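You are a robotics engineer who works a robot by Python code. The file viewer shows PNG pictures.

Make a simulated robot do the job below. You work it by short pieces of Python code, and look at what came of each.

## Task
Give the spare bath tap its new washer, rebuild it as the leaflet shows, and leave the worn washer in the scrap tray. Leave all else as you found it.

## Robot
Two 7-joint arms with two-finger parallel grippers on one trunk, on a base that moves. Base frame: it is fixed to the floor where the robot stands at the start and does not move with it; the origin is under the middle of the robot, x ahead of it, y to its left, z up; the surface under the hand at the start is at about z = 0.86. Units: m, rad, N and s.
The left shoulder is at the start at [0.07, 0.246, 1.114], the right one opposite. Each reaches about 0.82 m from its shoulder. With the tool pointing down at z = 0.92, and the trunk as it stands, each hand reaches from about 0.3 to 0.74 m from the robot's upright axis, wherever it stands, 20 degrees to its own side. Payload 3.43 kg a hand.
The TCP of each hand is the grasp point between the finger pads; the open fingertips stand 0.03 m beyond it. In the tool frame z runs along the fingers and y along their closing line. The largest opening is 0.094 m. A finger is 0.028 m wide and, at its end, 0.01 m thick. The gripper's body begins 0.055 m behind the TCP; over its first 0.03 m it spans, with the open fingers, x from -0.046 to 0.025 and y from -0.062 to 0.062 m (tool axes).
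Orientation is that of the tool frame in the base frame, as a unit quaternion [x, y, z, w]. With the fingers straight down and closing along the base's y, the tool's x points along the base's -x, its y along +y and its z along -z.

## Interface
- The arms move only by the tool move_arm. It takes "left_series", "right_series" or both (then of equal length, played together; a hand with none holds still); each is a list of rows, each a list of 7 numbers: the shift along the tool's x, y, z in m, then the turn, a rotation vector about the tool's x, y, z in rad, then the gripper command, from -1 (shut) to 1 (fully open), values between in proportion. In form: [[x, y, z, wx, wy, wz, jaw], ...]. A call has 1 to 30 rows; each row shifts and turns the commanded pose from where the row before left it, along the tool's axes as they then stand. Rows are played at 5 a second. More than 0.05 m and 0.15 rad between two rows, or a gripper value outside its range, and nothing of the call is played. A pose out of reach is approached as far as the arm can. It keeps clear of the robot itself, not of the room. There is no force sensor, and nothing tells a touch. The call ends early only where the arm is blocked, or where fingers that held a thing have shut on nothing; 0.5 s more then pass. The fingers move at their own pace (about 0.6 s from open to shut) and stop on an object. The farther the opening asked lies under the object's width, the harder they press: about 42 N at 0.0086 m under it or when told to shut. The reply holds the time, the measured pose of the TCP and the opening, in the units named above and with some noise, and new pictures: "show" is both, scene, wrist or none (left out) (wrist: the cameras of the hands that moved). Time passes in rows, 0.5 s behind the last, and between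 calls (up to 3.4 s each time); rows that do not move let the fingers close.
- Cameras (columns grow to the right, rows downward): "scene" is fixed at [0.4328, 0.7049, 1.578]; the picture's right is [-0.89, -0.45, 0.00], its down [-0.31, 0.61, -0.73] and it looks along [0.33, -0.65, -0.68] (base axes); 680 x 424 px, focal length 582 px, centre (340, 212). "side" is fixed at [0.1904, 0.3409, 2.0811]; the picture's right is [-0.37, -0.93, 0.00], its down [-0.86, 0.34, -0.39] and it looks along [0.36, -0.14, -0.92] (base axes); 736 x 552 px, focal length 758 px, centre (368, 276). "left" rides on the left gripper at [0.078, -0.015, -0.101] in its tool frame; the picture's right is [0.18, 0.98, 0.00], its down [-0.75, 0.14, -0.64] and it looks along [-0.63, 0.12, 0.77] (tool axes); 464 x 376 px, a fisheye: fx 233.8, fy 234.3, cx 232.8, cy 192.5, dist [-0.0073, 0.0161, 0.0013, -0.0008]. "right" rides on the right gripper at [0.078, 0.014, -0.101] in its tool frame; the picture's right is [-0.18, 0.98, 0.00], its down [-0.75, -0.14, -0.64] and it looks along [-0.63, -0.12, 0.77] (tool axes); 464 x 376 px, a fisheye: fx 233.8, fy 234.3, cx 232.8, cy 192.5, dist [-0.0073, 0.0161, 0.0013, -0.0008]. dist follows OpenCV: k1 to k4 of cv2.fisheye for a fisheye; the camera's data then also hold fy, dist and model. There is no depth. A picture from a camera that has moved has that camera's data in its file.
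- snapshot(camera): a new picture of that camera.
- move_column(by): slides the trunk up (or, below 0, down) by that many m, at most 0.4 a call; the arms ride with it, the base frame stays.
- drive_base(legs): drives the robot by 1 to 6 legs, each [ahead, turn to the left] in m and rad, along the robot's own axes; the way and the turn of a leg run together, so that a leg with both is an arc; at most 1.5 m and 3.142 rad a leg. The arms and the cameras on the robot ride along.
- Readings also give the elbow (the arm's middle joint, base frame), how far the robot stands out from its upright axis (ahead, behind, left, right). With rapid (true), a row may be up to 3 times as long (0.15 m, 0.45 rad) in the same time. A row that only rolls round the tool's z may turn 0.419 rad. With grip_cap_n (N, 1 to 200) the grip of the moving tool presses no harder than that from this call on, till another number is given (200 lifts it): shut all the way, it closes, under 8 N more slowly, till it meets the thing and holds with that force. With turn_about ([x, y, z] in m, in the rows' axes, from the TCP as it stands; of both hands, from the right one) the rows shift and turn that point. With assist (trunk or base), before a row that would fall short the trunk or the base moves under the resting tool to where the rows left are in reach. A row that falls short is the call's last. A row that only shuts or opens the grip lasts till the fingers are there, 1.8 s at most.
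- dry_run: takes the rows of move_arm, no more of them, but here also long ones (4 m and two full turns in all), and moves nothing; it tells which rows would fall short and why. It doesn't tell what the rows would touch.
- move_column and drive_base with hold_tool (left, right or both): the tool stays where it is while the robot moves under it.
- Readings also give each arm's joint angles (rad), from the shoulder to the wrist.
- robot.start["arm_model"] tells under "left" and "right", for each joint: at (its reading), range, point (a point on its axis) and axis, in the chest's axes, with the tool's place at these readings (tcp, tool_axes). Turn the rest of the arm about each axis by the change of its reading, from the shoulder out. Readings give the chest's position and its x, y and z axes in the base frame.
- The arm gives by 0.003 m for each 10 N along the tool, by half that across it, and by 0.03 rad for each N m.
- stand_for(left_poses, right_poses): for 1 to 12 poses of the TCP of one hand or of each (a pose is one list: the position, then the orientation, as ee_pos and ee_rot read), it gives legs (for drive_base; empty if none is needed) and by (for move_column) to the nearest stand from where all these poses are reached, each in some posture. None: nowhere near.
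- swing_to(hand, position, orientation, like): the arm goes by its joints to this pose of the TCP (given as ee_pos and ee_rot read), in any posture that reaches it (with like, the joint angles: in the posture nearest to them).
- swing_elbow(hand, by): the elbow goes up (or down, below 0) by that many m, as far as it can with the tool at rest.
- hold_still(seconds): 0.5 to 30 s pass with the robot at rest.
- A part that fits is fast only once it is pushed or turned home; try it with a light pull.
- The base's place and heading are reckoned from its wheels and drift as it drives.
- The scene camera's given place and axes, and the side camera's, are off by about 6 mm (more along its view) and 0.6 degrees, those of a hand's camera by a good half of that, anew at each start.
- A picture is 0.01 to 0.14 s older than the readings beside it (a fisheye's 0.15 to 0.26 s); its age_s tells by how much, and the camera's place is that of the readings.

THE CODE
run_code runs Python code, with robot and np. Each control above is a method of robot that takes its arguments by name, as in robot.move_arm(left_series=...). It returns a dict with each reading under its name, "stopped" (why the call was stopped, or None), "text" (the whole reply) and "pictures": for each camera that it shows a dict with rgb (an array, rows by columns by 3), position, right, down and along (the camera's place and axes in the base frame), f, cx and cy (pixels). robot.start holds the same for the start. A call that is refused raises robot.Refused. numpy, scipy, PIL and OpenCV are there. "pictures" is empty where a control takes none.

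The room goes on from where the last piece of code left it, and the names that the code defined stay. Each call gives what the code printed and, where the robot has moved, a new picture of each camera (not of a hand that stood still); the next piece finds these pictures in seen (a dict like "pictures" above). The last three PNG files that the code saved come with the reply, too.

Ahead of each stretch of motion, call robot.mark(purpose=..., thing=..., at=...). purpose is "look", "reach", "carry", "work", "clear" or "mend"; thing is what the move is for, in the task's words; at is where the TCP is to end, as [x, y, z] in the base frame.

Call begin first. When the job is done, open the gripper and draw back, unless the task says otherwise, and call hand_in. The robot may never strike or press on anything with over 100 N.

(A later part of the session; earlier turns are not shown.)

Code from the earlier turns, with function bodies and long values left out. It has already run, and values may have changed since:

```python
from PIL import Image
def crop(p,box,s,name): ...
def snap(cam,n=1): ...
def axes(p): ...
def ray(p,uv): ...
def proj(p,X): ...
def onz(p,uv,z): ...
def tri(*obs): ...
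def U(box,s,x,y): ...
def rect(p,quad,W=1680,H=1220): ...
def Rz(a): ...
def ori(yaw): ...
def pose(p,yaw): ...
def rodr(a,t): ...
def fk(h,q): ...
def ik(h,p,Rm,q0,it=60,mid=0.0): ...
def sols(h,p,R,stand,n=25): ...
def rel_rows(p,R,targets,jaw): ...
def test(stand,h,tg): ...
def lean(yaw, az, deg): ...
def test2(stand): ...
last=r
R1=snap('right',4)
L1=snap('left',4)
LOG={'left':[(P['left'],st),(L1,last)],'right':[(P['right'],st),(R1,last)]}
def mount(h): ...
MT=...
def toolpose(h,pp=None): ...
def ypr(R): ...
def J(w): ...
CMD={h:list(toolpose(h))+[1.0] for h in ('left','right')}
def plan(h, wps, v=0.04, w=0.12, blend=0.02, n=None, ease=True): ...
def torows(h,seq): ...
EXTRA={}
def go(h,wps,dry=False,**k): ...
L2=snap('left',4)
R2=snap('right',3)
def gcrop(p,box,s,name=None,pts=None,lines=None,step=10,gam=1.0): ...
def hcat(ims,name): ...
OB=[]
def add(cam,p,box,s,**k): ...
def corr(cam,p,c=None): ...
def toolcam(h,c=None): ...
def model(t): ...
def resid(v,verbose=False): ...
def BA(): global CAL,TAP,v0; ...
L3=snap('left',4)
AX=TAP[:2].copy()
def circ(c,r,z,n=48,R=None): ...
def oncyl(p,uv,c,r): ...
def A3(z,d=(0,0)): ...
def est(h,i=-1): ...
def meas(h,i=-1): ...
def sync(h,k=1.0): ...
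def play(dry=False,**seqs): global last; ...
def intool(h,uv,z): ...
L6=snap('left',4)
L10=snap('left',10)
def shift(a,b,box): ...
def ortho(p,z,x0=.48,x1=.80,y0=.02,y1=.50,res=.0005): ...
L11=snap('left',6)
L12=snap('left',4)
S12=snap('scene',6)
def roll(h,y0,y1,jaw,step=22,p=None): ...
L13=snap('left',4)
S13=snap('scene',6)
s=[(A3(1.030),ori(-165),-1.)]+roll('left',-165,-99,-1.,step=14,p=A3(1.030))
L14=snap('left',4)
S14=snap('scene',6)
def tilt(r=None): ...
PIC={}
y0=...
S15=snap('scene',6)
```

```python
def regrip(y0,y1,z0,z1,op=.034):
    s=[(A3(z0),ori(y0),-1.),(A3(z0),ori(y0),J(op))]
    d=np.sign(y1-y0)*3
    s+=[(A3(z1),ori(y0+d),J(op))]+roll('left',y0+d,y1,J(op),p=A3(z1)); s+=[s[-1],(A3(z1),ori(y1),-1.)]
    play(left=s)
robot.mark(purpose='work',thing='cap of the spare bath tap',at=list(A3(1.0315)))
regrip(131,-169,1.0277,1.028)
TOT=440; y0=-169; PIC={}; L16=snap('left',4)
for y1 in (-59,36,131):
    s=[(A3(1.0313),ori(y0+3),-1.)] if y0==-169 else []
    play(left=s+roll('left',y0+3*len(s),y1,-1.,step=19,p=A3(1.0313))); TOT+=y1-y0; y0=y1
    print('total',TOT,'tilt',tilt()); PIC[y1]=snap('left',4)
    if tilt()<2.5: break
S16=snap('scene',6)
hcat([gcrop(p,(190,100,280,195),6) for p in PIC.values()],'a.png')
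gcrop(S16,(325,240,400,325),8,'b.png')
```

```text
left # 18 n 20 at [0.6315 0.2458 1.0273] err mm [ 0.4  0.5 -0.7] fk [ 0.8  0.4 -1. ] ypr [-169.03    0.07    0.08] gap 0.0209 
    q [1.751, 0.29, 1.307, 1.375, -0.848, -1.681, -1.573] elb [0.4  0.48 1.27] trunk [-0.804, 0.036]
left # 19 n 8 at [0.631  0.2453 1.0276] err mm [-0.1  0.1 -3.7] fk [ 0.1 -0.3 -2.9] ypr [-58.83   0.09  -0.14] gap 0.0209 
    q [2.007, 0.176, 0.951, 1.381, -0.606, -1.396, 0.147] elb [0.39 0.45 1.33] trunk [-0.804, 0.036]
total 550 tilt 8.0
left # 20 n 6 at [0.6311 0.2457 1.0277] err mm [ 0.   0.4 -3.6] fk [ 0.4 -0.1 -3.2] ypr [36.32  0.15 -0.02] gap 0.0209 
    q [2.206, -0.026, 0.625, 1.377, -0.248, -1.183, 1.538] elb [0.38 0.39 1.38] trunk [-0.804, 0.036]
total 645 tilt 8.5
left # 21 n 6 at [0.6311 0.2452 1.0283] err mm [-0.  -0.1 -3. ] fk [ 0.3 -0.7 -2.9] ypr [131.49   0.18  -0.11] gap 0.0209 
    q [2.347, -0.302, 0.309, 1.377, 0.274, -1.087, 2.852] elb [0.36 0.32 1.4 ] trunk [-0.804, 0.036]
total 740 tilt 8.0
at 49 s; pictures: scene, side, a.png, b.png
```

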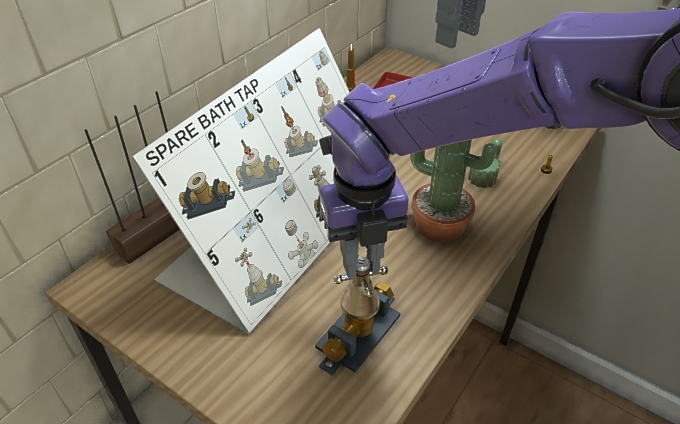

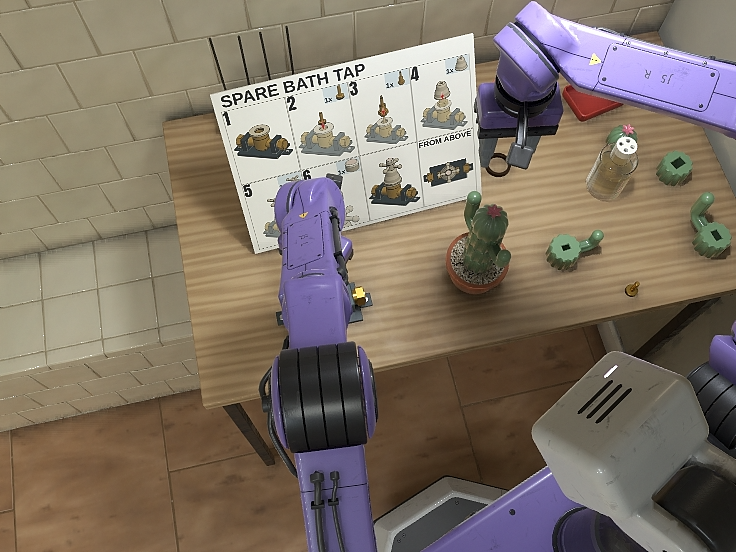

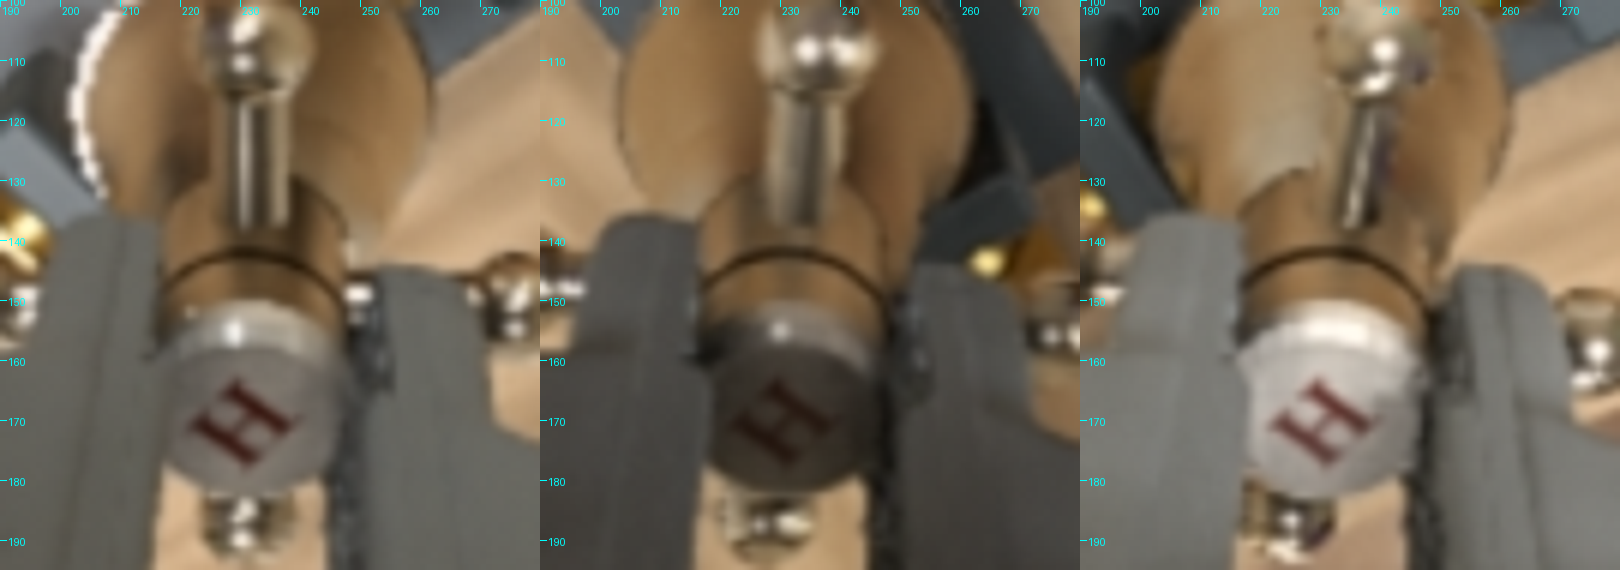

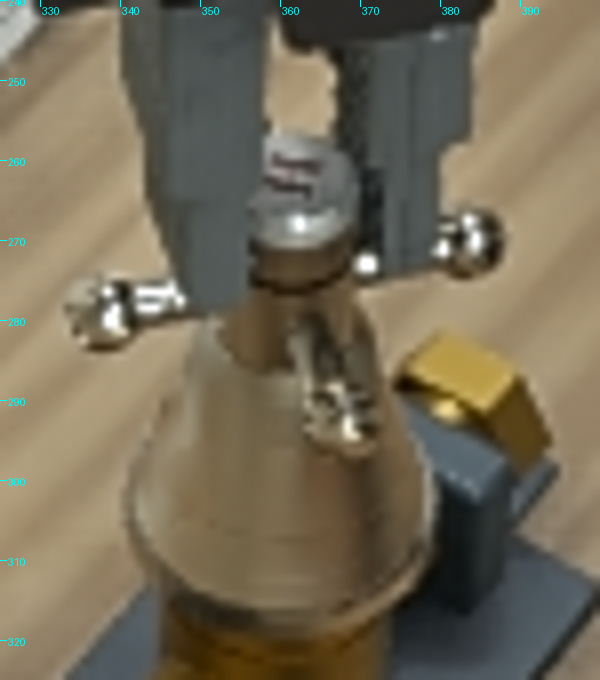

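```python
def zc(tot): return 1.0268+0.0008*tot/360   # TCP height for the cap grip at this much unscrewing
def stroke():
    global TOT,PIC
    regrip(131,-169,zc(TOT)-.0002,zc(TOT))
    y0=-169; PIC={}
    for y1 in (-9,131):
        z=zc(TOT+y1-y0)+.0026
        s=[(A3(z),ori(y0+3),-1.)] if y0==-169 else []
        play(left=s+roll('left',y0+3*len(s),y1,-1.,step=21,p=A3(z) if s else None)); TOT+=y1-y0; y0=y1
        print('total',TOT,'tilt',tilt()); PIC[y1]=snap('left',4)
        if tilt()<2.5: return True
    return False
robot.mark(purpose='work',thing='cap of the spare bath tap',at=list(A3(1.032)))
free=stroke()
S17=snap('scene',6)
hcat([gcrop(p,(190,100,280,195),6) for p in PIC.values()]+[gcrop(S17,(330,245,395,305),8)],'a.png')
```

```text
left # 22 n 20 at [0.6318 0.2458 1.0291] err mm [0.7 0.5 0.6] fk [1.1 0.3 0. ] ypr [-168.99    0.15    0.1 ] gap 0.0202 
    q [1.754, 0.29, 1.307, 1.374, -0.843, -1.682, -1.573] elb [0.39 0.48 1.27] trunk [-0.804, 0.036]
left # 23 n 10 at [0.6319 0.246  1.0294] err mm [ 0.8  0.7 -2. ] fk [ 0.6  0.  -1.4] ypr [-8.97  0.16 -0.02] gap 0.0202 
    q [2.119, 0.08, 0.78, 1.375, -0.433, -1.283, 0.887] elb [0.38 0.42 1.36] trunk [-0.804, 0.036]
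total 900 tilt 5.0
left # 24 n 8 at [0.6305 0.2453 1.0301] err mm [-0.6  0.1 -1.3] fk [ 0.3 -0.  -1.5] ypr [131.29  -0.09  -0.15] gap 0.0202 
    q [2.351, -0.298, 0.311, 1.381, 0.271, -1.084, 2.848] elb [0.36 0.32 1.4 ] trunk [-0.804, 0.036]
total 1040 tilt 2.5
at 59 s; pictures: scene, side, a.png
```

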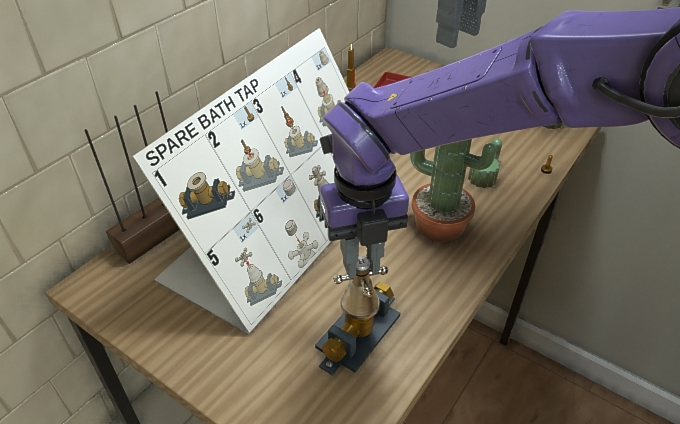

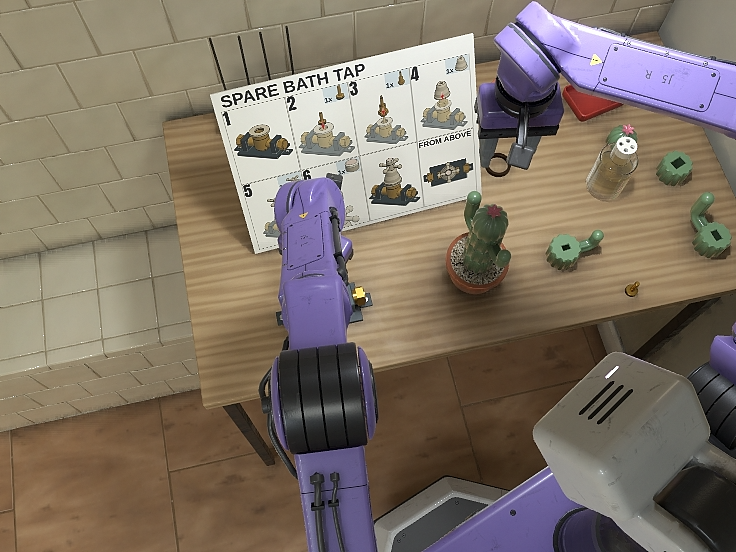

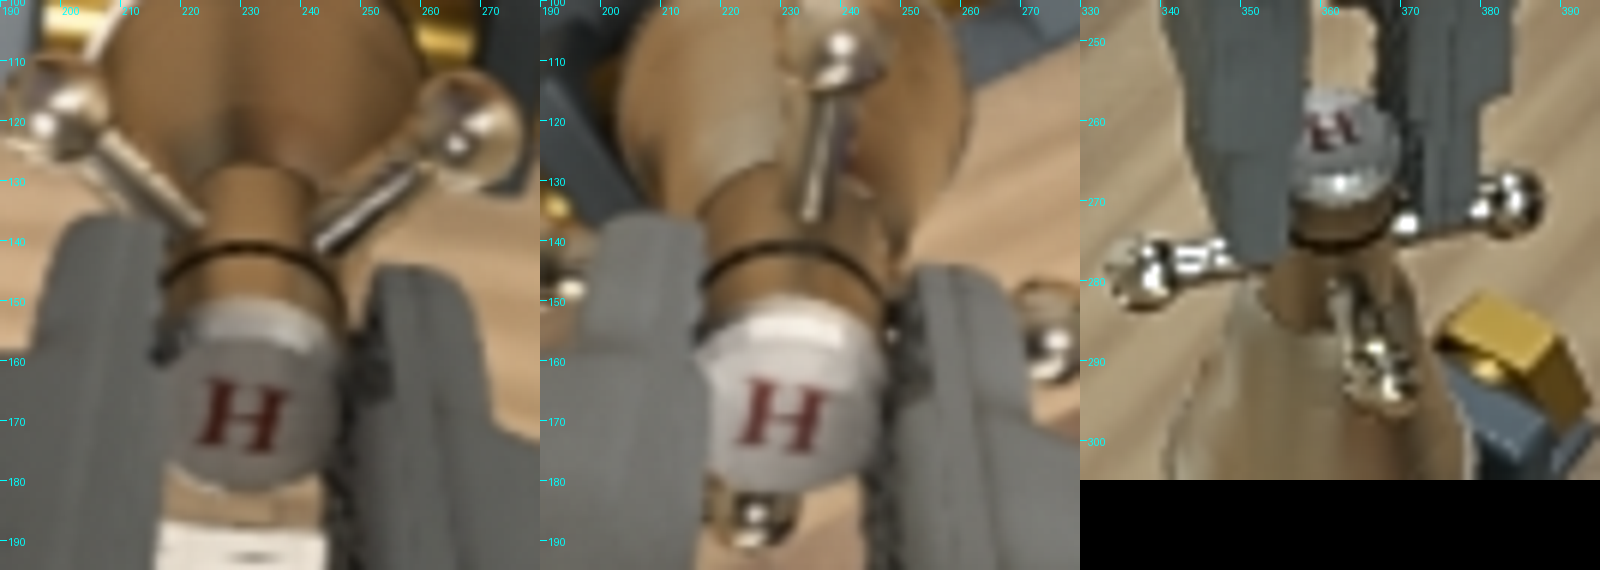

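```python
print([(i,tilt(LOG['left'][i][1])) for i in (3,4,5,6,13,18,22)])
z=CMD['left'][0][2]
play(left=[(A3(z+.0015),ori(131),-1.),(A3(z+.003),ori(131),-1.)]); print(tilt())
```

```text
[(3, 1.0), (4, 4.5), (5, -3.0), (6, -0.5), (13, 0.5), (18, 2.0), (22, 0.0)]
left # 25 n 2 at [0.6306 0.2454 1.0303] err mm [-0.6  0.1 -4.1] fk [ 0.4  0.2 -3.9] ypr [131.25  -0.09  -0.14] gap 0.0202 
    q [2.353, -0.298, 0.311, 1.382, 0.271, -1.084, 2.847] elb [0.35 0.32 1.4 ] trunk [-0.804, 0.036]
8.0
at 60 s; pictures: scene, side
```

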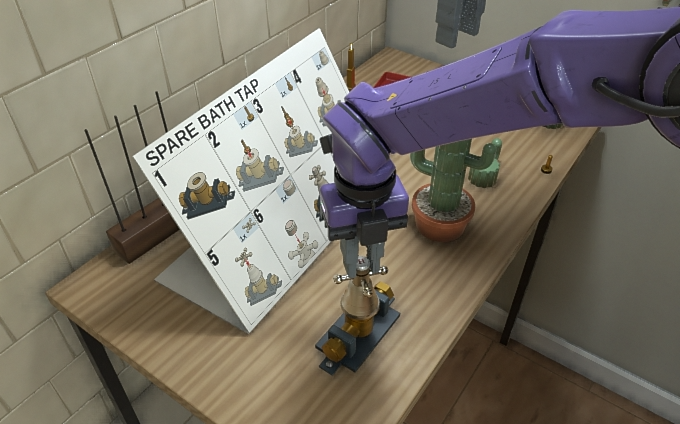

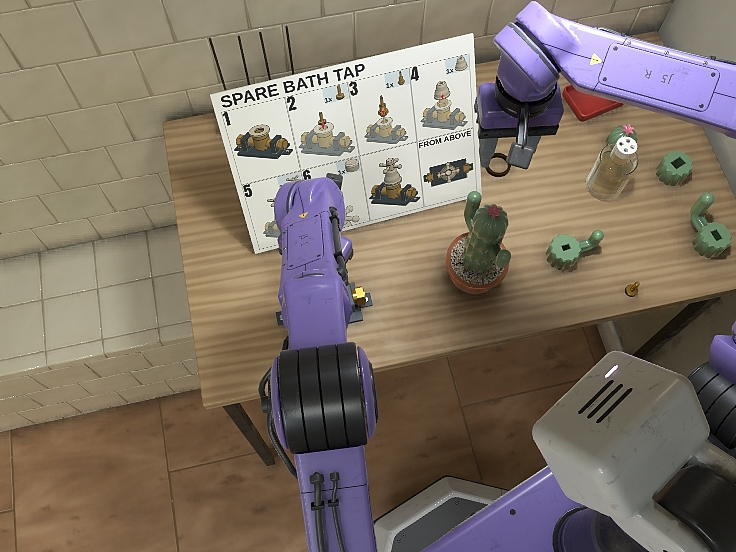

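```python
def zc(tot): return 1.0268+0.0009*tot/360
def stroke(ends=(-9,131)):
    global TOT,PIC
    regrip(131,-169,meas('left')[0][2],zc(TOT))
    y0=-169; PIC={}; z=zc(TOT)+.0036
    for y1 in ends:
        s=[(A3(z),ori(y0+3),-1.)] if y0==-169 else []
        play(left=s+roll('left',y0+3*len(s),y1,-1.,step=21,p=A3(z))); TOT+=y1-y0; y0=y1
        print('total',TOT,'tilt',tilt()); PIC[y1]=snap('left',4)
        if tilt()<2.2 and meas('left')[0][2]>z-.0012: return True
    return False
robot.mark(purpose='work',thing='cap of the spare bath tap',at=list(A3(1.033)))
free=stroke(); print(free)
S18=snap('scene',6)
hcat([gcrop(p,(190,100,280,195),6) for p in PIC.values()]+[gcrop(S18,(330,245,395,305),8)],'a.png')
```

```text
left # 26 n 20 at [0.6311 0.2455 1.0287] err mm [-0.1  0.2 -0.7] fk [ 0.2 -0.2 -0.5] ypr [-169.02   -0.18    0.18] gap 0.0209 
    q [1.758, 0.291, 1.304, 1.381, -0.846, -1.677, -1.571] elb [0.39 0.48 1.27] trunk [-0.804, 0.036]
left # 27 n 10 at [0.6313 0.2458 1.0321] err mm [ 0.2  0.5 -0.9] fk [ 0.6  0.7 -1.5] ypr [-8.77  0.03  0.09] gap 0.0207 
    q [2.124, 0.08, 0.778, 1.377, -0.431, -1.283, 0.888] elb [0.38 0.42 1.36] trunk [-0.804, 0.036]
total 1200 tilt 1.0
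True
at 67 s; pictures: scene, left, side, a.png
```

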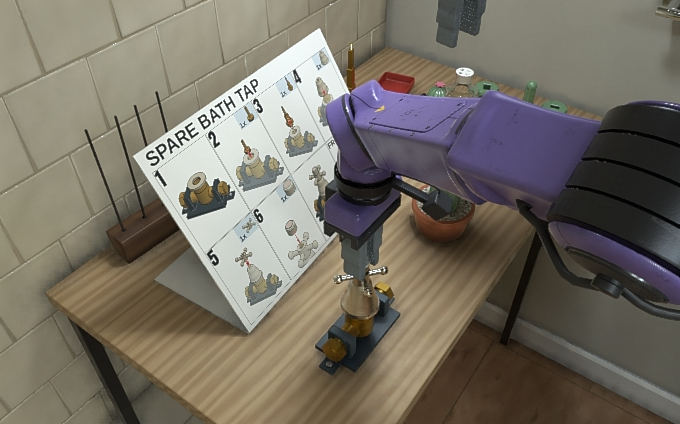

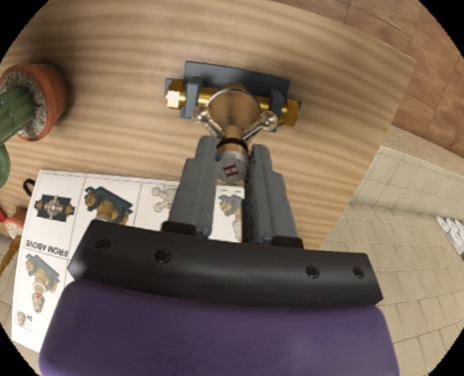

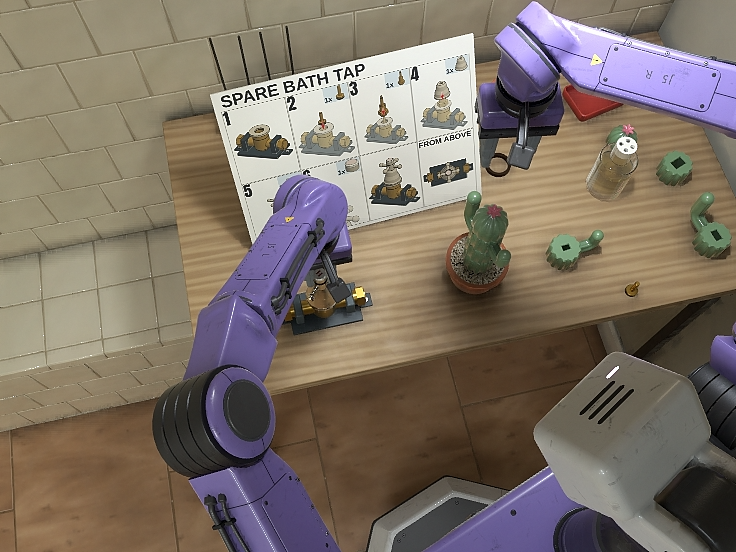

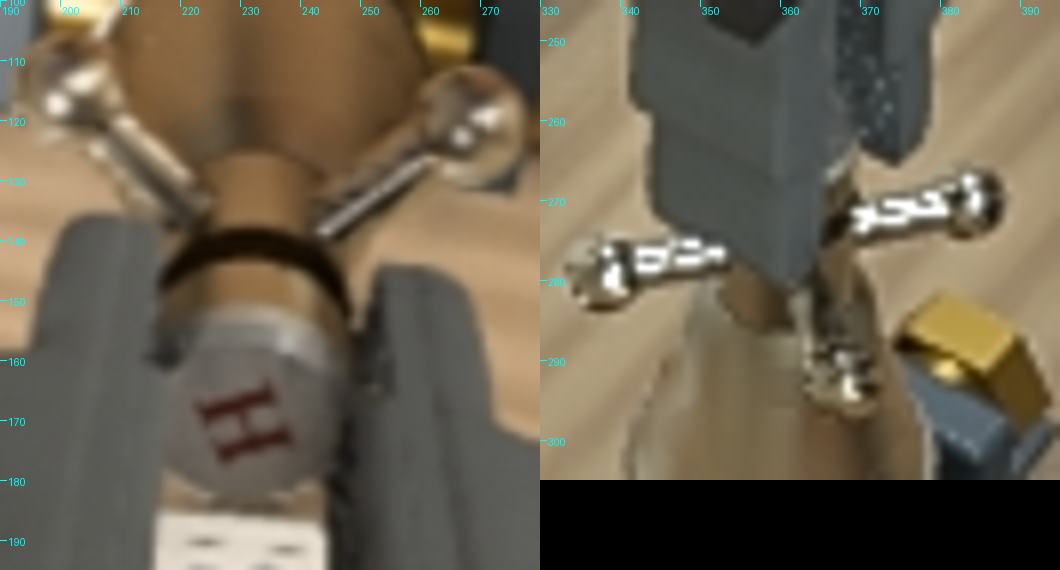

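```python
LCAP_FREE=PIC[-9]
CAPXY=(.588,.435)
robot.mark(purpose='carry',thing='cap of the spare bath tap',at=[*CAPXY,.8895])
go('left',[(A3(1.046),ori(-9),-1)],v=.008)
LCAP_UP=snap('left',6); print('tilt',tilt())
assert last['left_finger_gap']>.019 and meas('left')[0][2]>1.043
go('left',[(A3(1.062,(-.003,.012)),None,-1),((.596,.40,1.05),None,-1),((*CAPXY,.96),None,-1),((*CAPXY,.896),None,-1)],v=.04,blend=.02)
print('tilt',tilt())
LCAP_HOV=snap('left',4); S19=snap('scene',3)
hcat([gcrop(LCAP_UP,(180,80,290,200),6),gcrop(LCAP_HOV,(180,80,290,200),6)],'a.png')
```

```text
left # 28 n 4 at [0.6326 0.2452 1.0459] err mm [ 1.4 -0.1 -0.1] fk [1.9 0.2 0.3] ypr [-8.81 -0.04  0.05] gap 0.0207 
    q [2.149, 0.082, 0.785, 1.372, -0.405, -1.311, 0.89] elb [0.38 0.42 1.36] trunk [-0.804, 0.036]
tilt 2.0
left # 29 n 10 at [0.5878 0.4352 0.8951] err mm [-0.2  0.2 -0.9] fk [ 0.1 -0.2 -1. ] ypr [-8.84 -0.    0.04] gap 0.0207 
    q [1.969, 0.489, 0.564, 1.571, -0.831, -0.958, 0.625] elb [0.36 0.54 1.3 ] trunk [-0.804, 0.036]
tilt 0.0
at 71 s; pictures: scene, left, side, a.png
```

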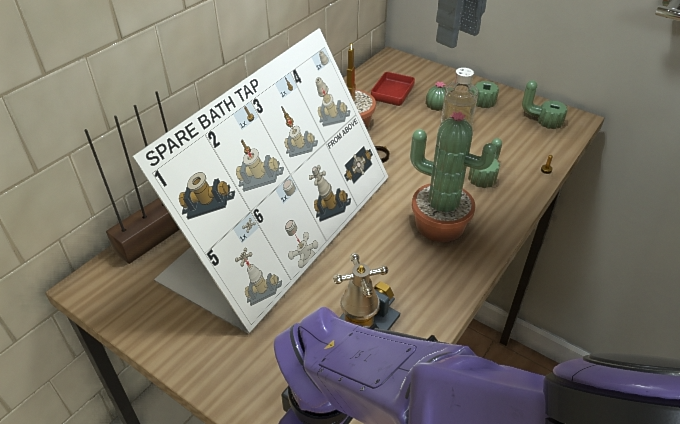

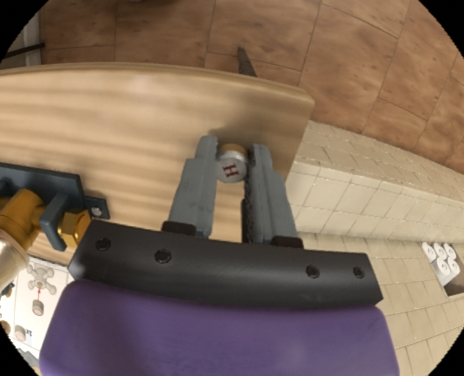

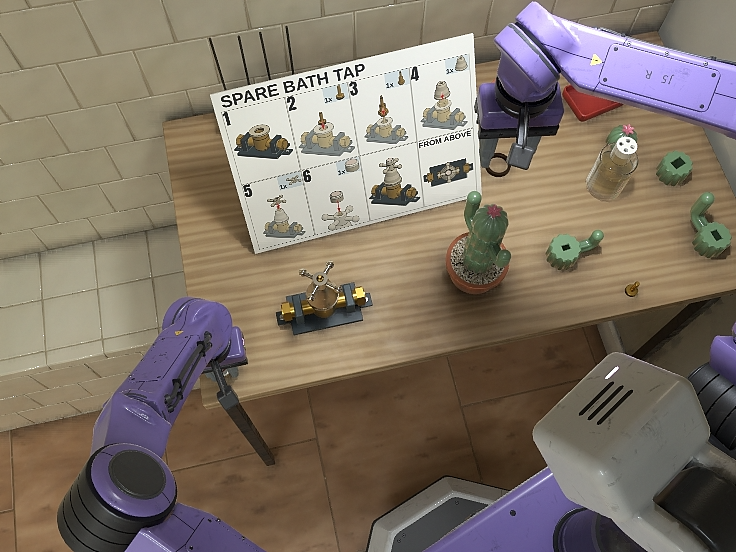

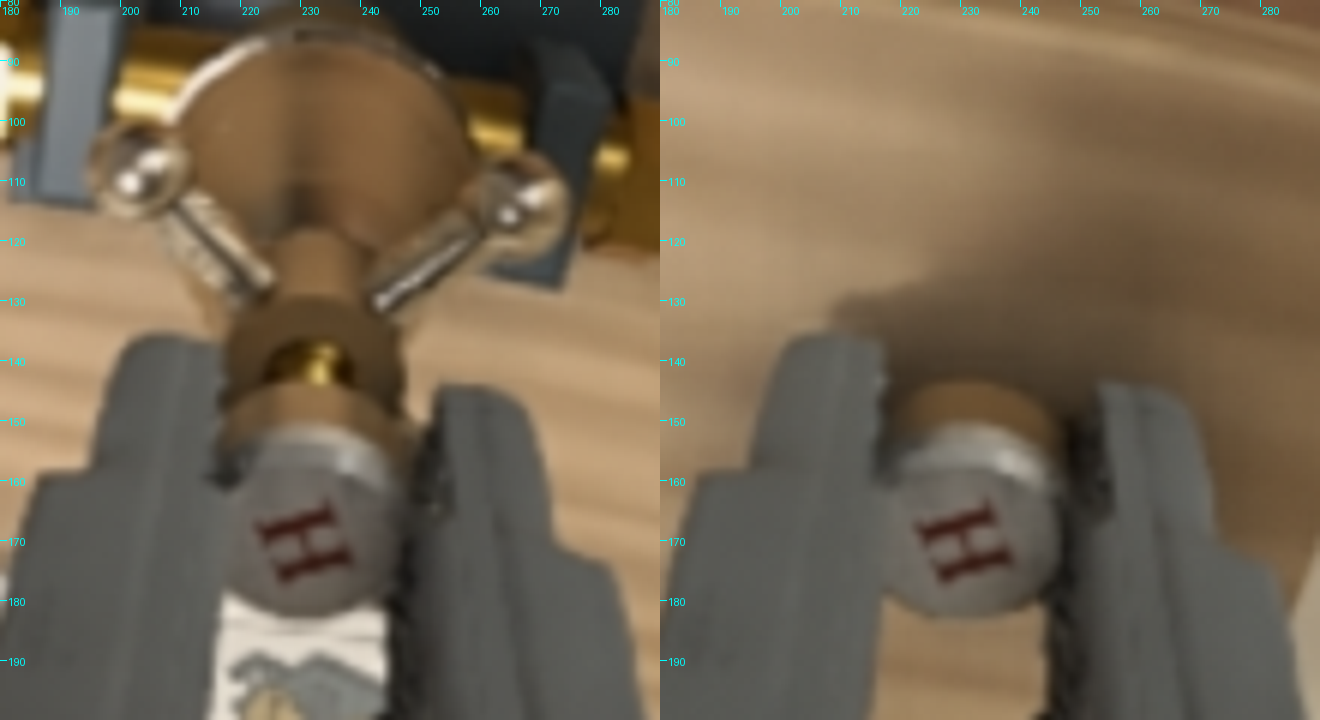

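```python
go('left',[((*CAPXY,.8885),None,-1)],n=3); print(tilt())
LCAP_DN=snap('left',4); D19=snap('side',3); R19=snap('right',3)
hcat([gcrop(S19,(325,245,395,305),9),gcrop(D19,(295,250,350,305),10),gcrop(R19,(360,0,420,55),9)],'a.png')
```

```text
left # 30 n 3 at [0.5887 0.4352 0.8898] err mm [0.7 0.2 1.3] fk [0.9 0.1 1.2] ypr [-8.83 -0.08  0.11] gap 0.0207 
    q [1.955, 0.482, 0.562, 1.559, -0.834, -0.948, 0.621] elb [0.36 0.54 1.3 ] trunk [-0.804, 0.036]
-6.0
at 72 s; pictures: scene, left, side, a.png
```

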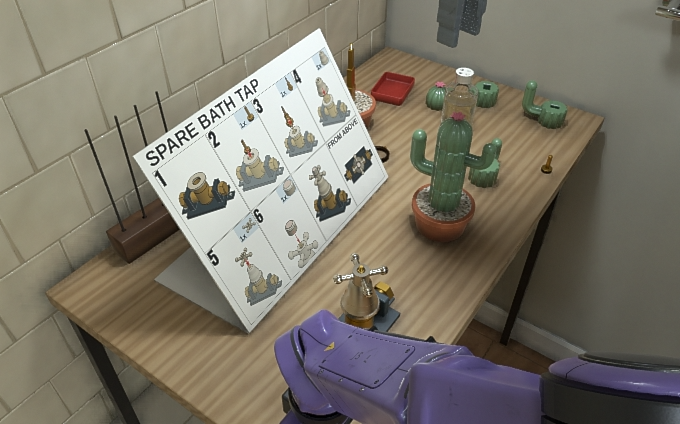

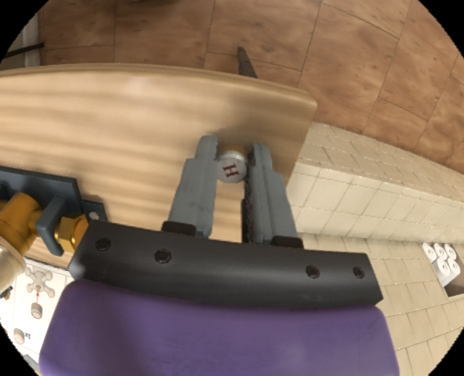

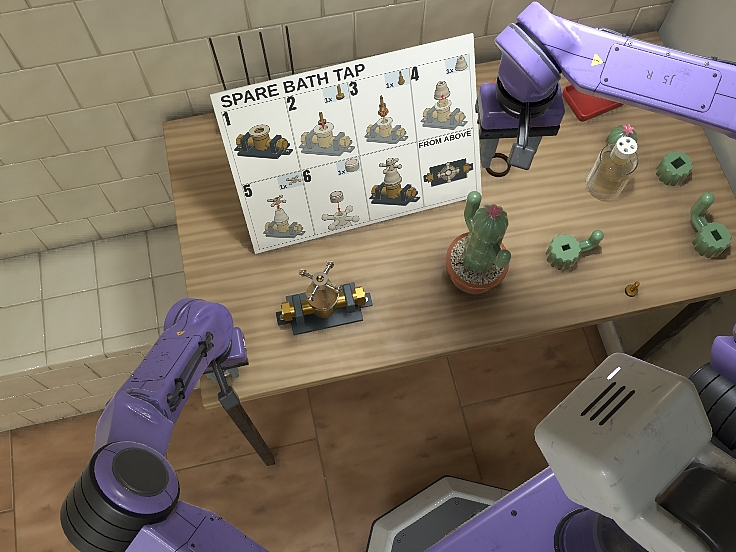

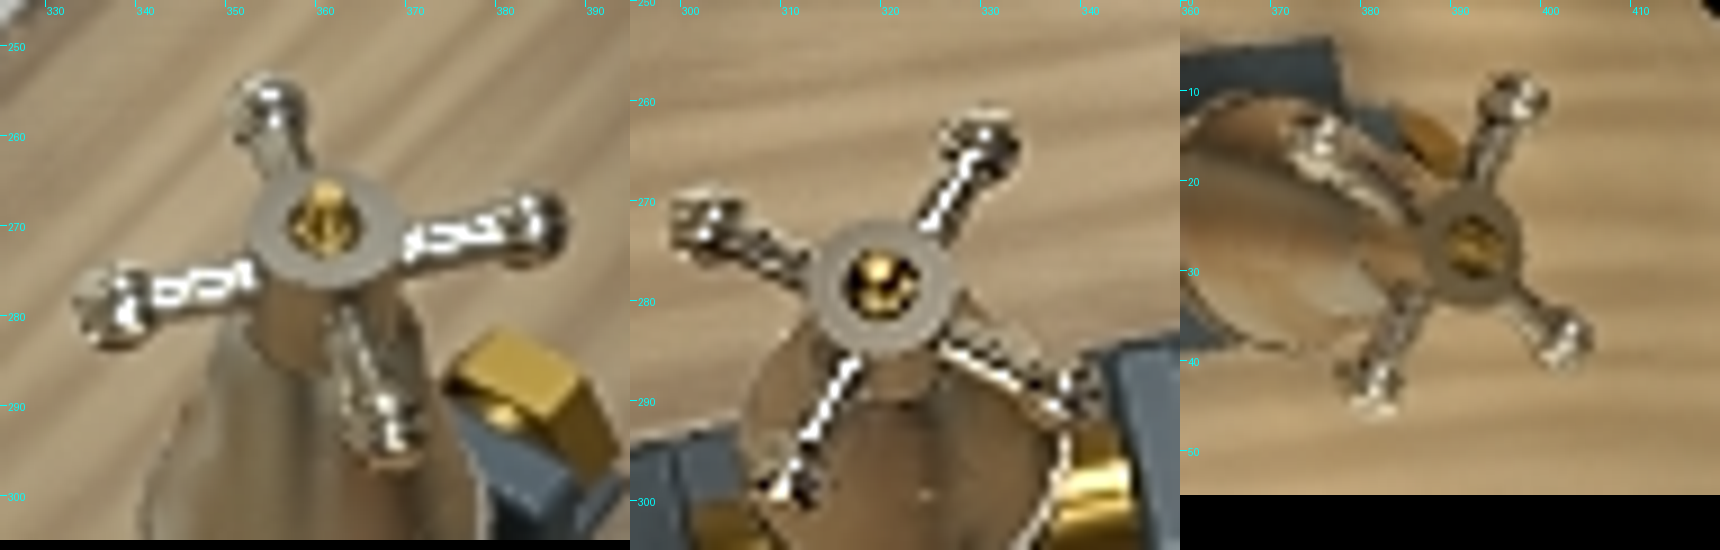

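```python
Sc=corr('scene',S19); Dc=corr('side',D19)
B=[onz(Sc,U((325,245),9,*uv),TAP[4]) for uv in [(267,108),(528,228),(388,428),(113,308)]]
Lc=corr('left',LCAP_UP); B2=[onz(Lc,U((180,80),6,*uv),TAP[4]) for uv in [(138,168),(516,205)]]
print(np.mean(B,0),[np.degrees(np.arctan2(*(B[i]-B[i+2])[1::-1]))%90 for i in (0,1)],np.degrees(np.arctan2(*(B2[1]-B2[0])[1::-1]))-90)
ZT=.8573
robot.mark(purpose='clear',thing='cap of the spare bath tap',at=[*CAPXY,.89])
play(left=[(np.array([*CAPXY,.8898]),ori(-9),-1.),(np.array([*CAPXY,.8898]),ori(-9),J(.034))])
LCAP_REL=snap('left',4)
robot.mark(purpose='reach',thing='cross handle of the spare bath tap',at=list(A3(1.007)))
go('left',[((*CAPXY,.95),None,J(.04)),((.596,.39,1.06),ori(-6),J(.064)),(A3(1.07,(-.002,.01)),ori(-4.5),J(.064)),(A3(1.036),ori(-4.5),J(.064))],v=.04,blend=.018)
L20=snap('left',4)
Lc=corr('left',L20)
hcat([gcrop(LCAP_REL,(180,80,290,200),6),gcrop(L20,(160,80,310,200),6,lines=[proj(Lc,circ(AX,.011,.9935))])],'a.png')
```

```text
[0.6311 0.2451 0.9846] [np.float64(41.57022906860736), np.float64(40.94251537220708)] -3.9421161210869826
left # 31 n 2 at [0.5888 0.4352 0.8896] err mm [ 0.8  0.2 -0.2] fk [ 0.9  0.  -0.1] ypr [-8.85 -0.02  0.05] gap 0.034 
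    q [1.955, 0.482, 0.562, 1.559, -0.834, -0.948, 0.62] elb [0.36 0.54 1.3 ] trunk [-0.804, 0.036]
left # 32 n 11 at [0.6318 0.245  1.0361] err mm [ 0.6 -0.3  0.1] fk [ 0.8 -0.6 -0.6] ypr [-4.47 -0.06  0.08] gap 0.065 
    q [2.14, 0.07, 0.766, 1.377, -0.41, -1.278, 0.955] elb [0.38 0.42 1.36] trunk [-0.804, 0.036]
at 75 s; pictures: scene, left, side, a.png
```

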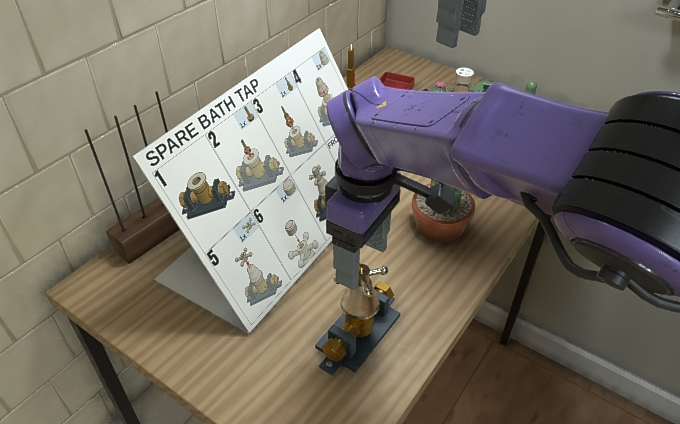

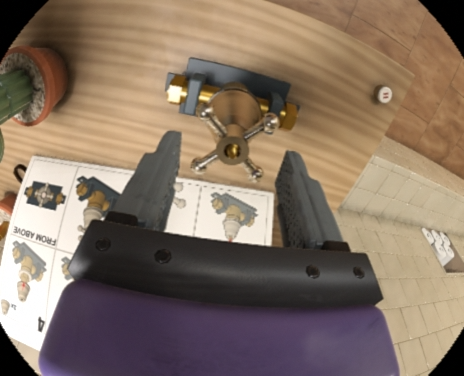

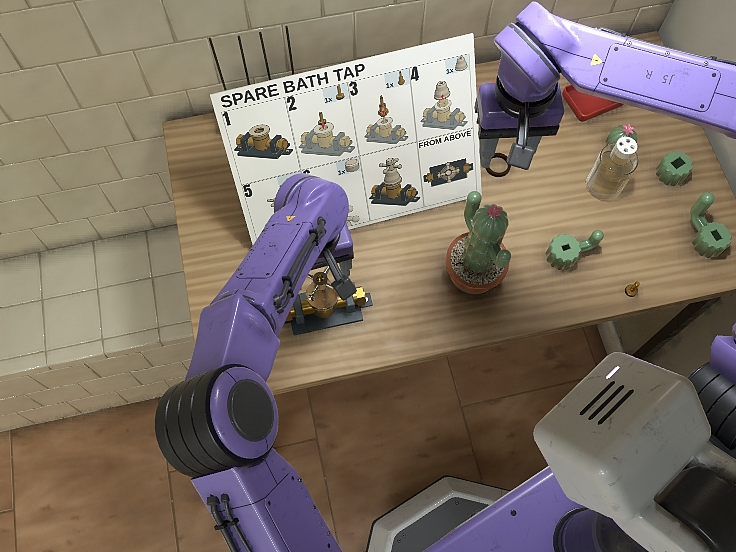

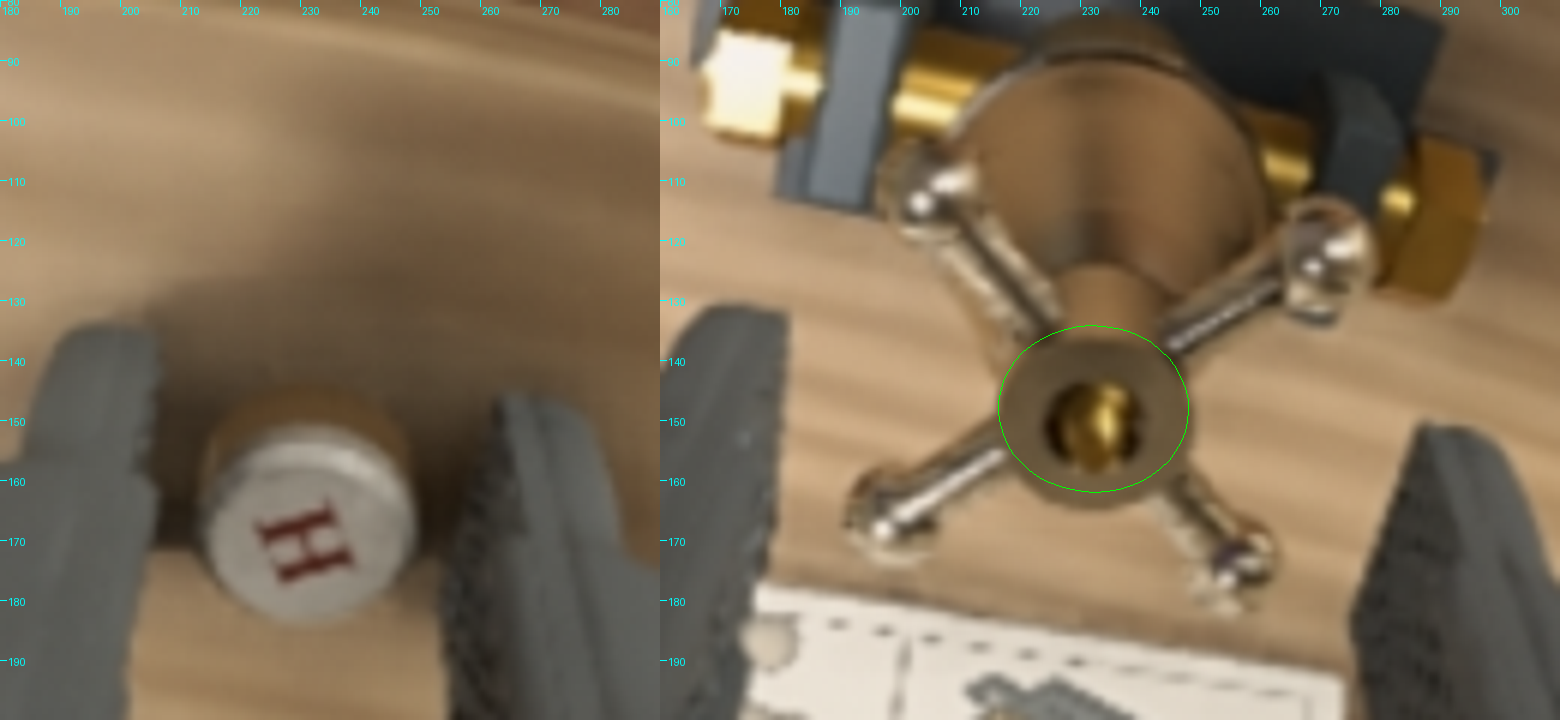

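```python
def atpose(h,pic,p,R):
    q=dict(pic); q['position']=np.array(p)+R.apply(MT[h][0]); q['right'],q['down'],q['along']=(R*MT[h][1]).as_matrix().T; return q
def atlog(h,pic,i): return atpose(h,pic,*meas(h,i))
VV={'L6':atlog('left',L6,6),'L10':atlog('left',L10,10),'L11':atlog('left',L11,11),'L13':atlog('left',L13,13),'L14':atlog('left',L14,14),'L20':atlog('left',L20,32)}
m=model(TAP); keys=['pNL','pNR','pFL','pFR']
rows=[]
for nm,p in VV.items():
    ims=[]
    for k in keys:
        u=proj(corr('left',p),m[k]); b=(int(u[0])-7,int(u[1])-7,int(u[0])+8,int(u[1])+8); print(nm,k,u.round(1),b[:2],end=' | ')
        ims.append(np.array(gcrop(p,b,16,pts=u,step=5,gam=.8)))
    print(); rows.append(np.hstack(ims))
Image.fromarray(np.vstack(rows)).save('a.png')
```

```text
L6 pNL [291.3  81.9] (284, 74) | L6 pNR [184.1  62. ] (177, 54) | L6 pFL [275.5 135. ] (268, 128) | L6 pFR [178.2 118.6] (171, 111) | 
L10 pNL [250.8 149.2] (243, 142) | L10 pNR [274.9  55.8] (267, 48) | L10 pFL [196.8 140.4] (189, 133) | L10 pFR [211.   43.3] (203, 36) | 
L11 pNL [205.  144.6] (198, 137) | L11 pNR [292.5 101.1] (285, 94) | L11 pFL [173.2 100.3] (166, 93) | L11 pFR [266.  48.] (258, 41) | 
L13 pNL [174.1 100.3] (167, 93) | L13 pNR [260.3 144.9] (253, 137) | L13 pFL [201.1  48.1] (194, 41) | L13 pFR [292.6 101.5] (285, 94) | 
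L14 pNL [211.5  43.5] (204, 36) | L14 pNR [197.2 139.9] (190, 132) | L14 pFL [275.   55.9] (267, 48) | L14 pFR [250.9 148.7] (243, 141) | 
L20 pNL [290.5  83.7] (283, 76) | L20 pNR [189.5  57. ] (182, 49) | L20 pFL [271.6 133.4] (264, 126) | L20 pFR [179.1 111.2] (172, 104) |
at 75 s; pictures: a.png
```

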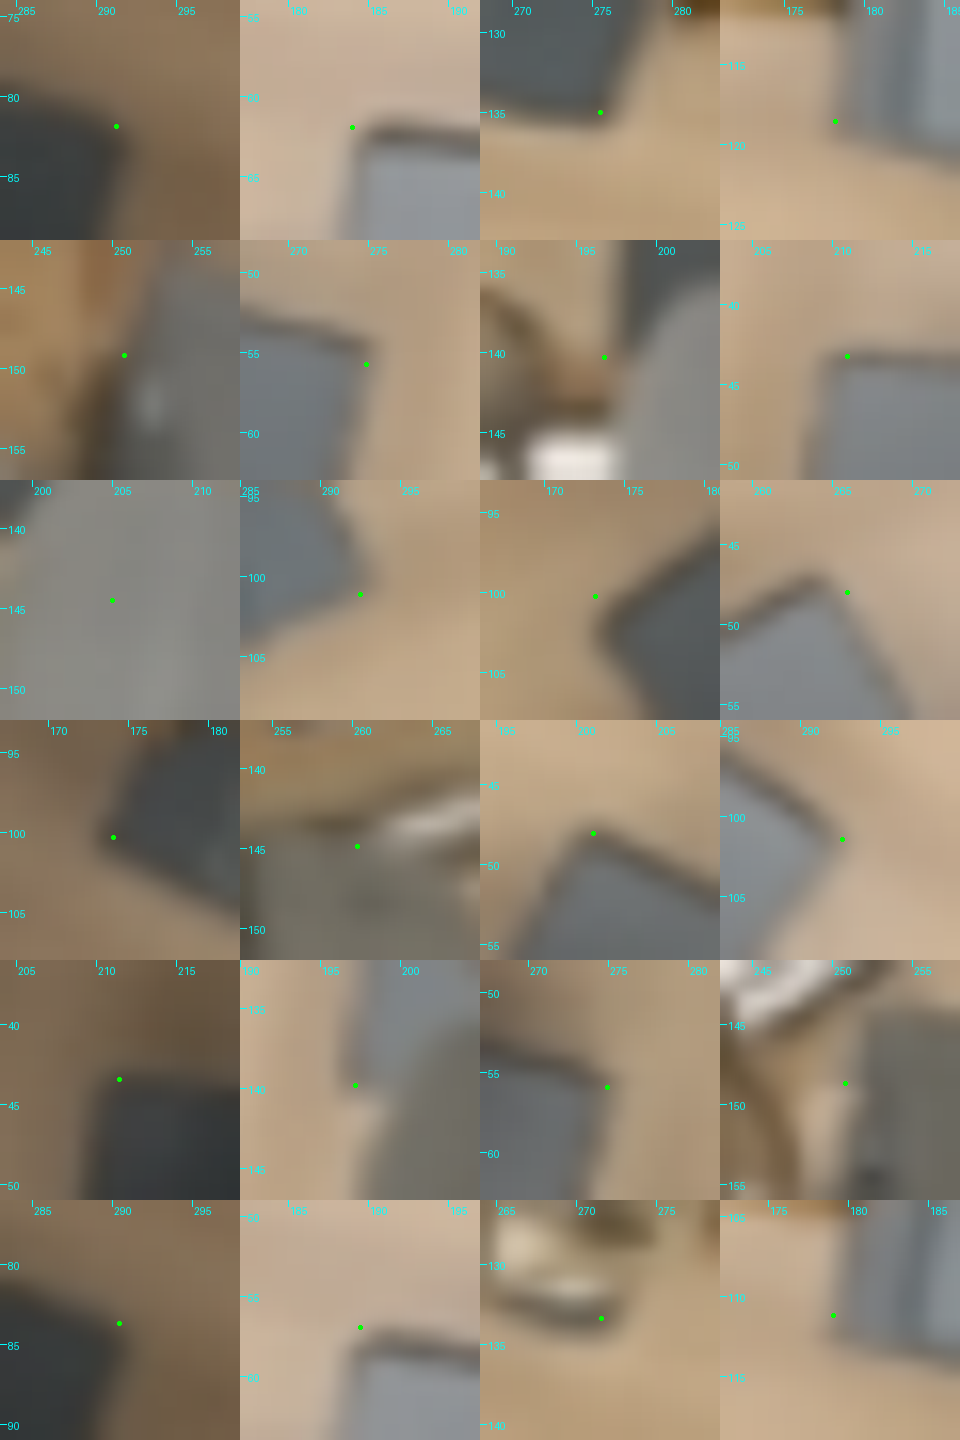

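```python
rep={id(L1):atlog('left',L1,1),id(L2):atlog('left',L2,2),id(L3):atlog('left',L3,3),id(R1):atlog('right',R1,1),id(R2):atlog('right',R2,2)}
OB=[(c,rep.get(id(p),p),n,uv) for c,p,n,uv in OB]
add('left',VV['L6'],(0,0),1,pNL=(292.2,83.2),pNR=(184.3,63.0),pFL=(276.3,136.0),pFR=(178.0,119.8),cap=(231.1,171.7),bR=(185.7,144.3),bL=(276.5,159.3),bN=(240.5,109.5))
add('left',VV['L10'],(0,0),1,pNR=(275.3,55.5),pFR=(209.8,44.0),cap=(231.2,171.5))
add('left',VV['L11'],(0,0),1,pNR=(293.7,100.6),pFL=(173.6,101.2),pFR=(264.8,48.2),cap=(231.1,171.4))
add('left',VV['L13'],(0,0),1,pNL=(173.2,100.8),pFL=(200.7,48.6),pFR=(292.6,101.7),cap=(230.5,170.9))
add('left',VV['L14'],(0,0),1,pNL=(210.6,44.0),pFL=(275.1,56.4),pNR=(196.2,140.0),cap=(230.7,170.8))
add('left',VV['L20'],(0,0),1,pNL=(291.2,85.0),pNR=(189.0,58.6),pFR=(178.8,112.8))
BA()
Sc=corr('scene',S19); Dc=corr('side',D19)
print('hub top',tri((corr('left',VV['L20']),(232.2,150.6)),(Sc,(361.1,270.4)),(Dc,(320.2,278.5))))
print('peg top',tri((Sc,(361.2,266.7)),(Dc,(320.0,276.7))))
print('leafBL',tri((Sc,(249,334)),(Dc,(255.5,254)),(corr('left',rep[id(L2)]),U((130,30),6,801,808))))
```

```text
right cap [-1.0609  0.0269]
right bN [-0.7157 -0.5517]
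right bF [-1.0266  0.2658]
left bF [0.2942 0.8896]
left pNR [-0.897  -0.0338]
left bN [ 0.036  -1.5234]
left pNR [-0.2378  1.1578]
left pFR [0.9082 0.2277]
left cap [-0.3391  1.1552]
left pNR [-1.1751  1.4725]
left pFL [-0.8911  0.201 ]
left pFR [0.929  0.4807]
left cap [-0.7951 -0.2596]
left cap [ 0.9546 -0.3228]
left pNR [0.8756 0.5056]
left pNR [ 0.624  -1.0332]
F left 0.0939 1 -1 [0.2612 0.8726]
F left 0.0939 -1 1 [-0.9012  0.8767]
{'left': array([ 0.0026,  0.    ,  0.0016,  0.0089, -0.0089, -0.0066]), 'right': array([ 0.0009,  0.0003, -0.0008, -0.0033, -0.0063,  0.0001]), 'scene': array([ 0.0031,  0.0077, -0.0027,  0.0005,  0.0003,  0.0008]), 'side': array([-0.0028,  0.0022,  0.0013, -0.0028,  0.0015, -0.0047])}
[ 0.6311  0.2457 -8.7343  0.8653  0.9863  1.0101  0.0313  0.0346  0.0599  0.0133  0.001 ]
[0.0001 0.0001 0.1341 0.0009 0.0005 0.0004 0.0002 0.0002 0.0002 0.0001 0.0002]
hub top (array([0.6315, 0.2455, 0.9949]), array([0.0005, 0.0006, 0.0001]))
peg top (array([0.6314, 0.2454, 1.0017]), array([0.0003, 0.0003]))
leafBL (array([0.7722, 0.3233, 0.8597]), array([0.0002, 0.0002, 0.0003]))
at 75 s; pictures: none, as the robot has not moved
```

```python
ZT=.8595; AX=np.array([.6311,.2456]); CMD['left'][0]=CMD['left'][0]+[.0006,0,0]; CAPXY=(.5886,.435)
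s=plan('left',[(A3(1.0095),ori(-4),J(.058))],v=.014); s+=[s[-1],(s[-1][0],s[-1][1],-1.)]
EXTRA['grip_cap_n']=25
play(left=s); print(tilt())
LH_GRIP=snap('left',4)
robot.mark(purpose='carry',thing='cross handle of the spare bath tap',at=[.69,.405,.892])
go('left',[(A3(1.0155),None,-1)],n=2,ease=False); print(tilt())
if tilt()<6:
    go('left',[(A3(1.042),None,-1)],v=.012); print(tilt())
LH_UP=snap('left',4); SH_UP=snap('scene',4)
hcat([gcrop(LH_GRIP,(170,90,300,220),4.5),gcrop(LH_UP,(170,90,300,220),4.5),gcrop(SH_UP,(325,230,400,320),6.5)],'a.png')
```

```text
left # 33 n 6 at [0.6318 0.2456 1.0094] err mm [ 0.7  0.  -0.1] fk [ 1.1  0.4 -0.3] ypr [-3.99 -0.06  0.09] gap 0.038 
    q [2.1, 0.054, 0.737, 1.374, -0.44, -1.216, 0.944] elb [0.39 0.41 1.35] trunk [-0.804, 0.036]
1.0
left # 34 n 2 at [0.6312 0.2462 1.0156] err mm [0.1 0.6 0.1] fk [ 0.2  0.3 -0.1] ypr [-3.97 -0.06  0.06] gap 0.038 
    q [2.114, 0.058, 0.74, 1.381, -0.431, -1.225, 0.946] elb [0.38 0.42 1.36] trunk [-0.804, 0.036]
2.5
left # 35 n 4 at [0.6318 0.2464 1.0421] err mm [0.7 0.8 0.1] fk [0.6 0.6 1.2] ypr [-4.02  0.01  0.09] gap 0.038 
    q [2.152, 0.079, 0.773, 1.379, -0.4, -1.297, 0.965] elb [0.38 0.42 1.37] trunk [-0.804, 0.036]
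1.5
at 79 s; pictures: scene, left, side, a.png
```

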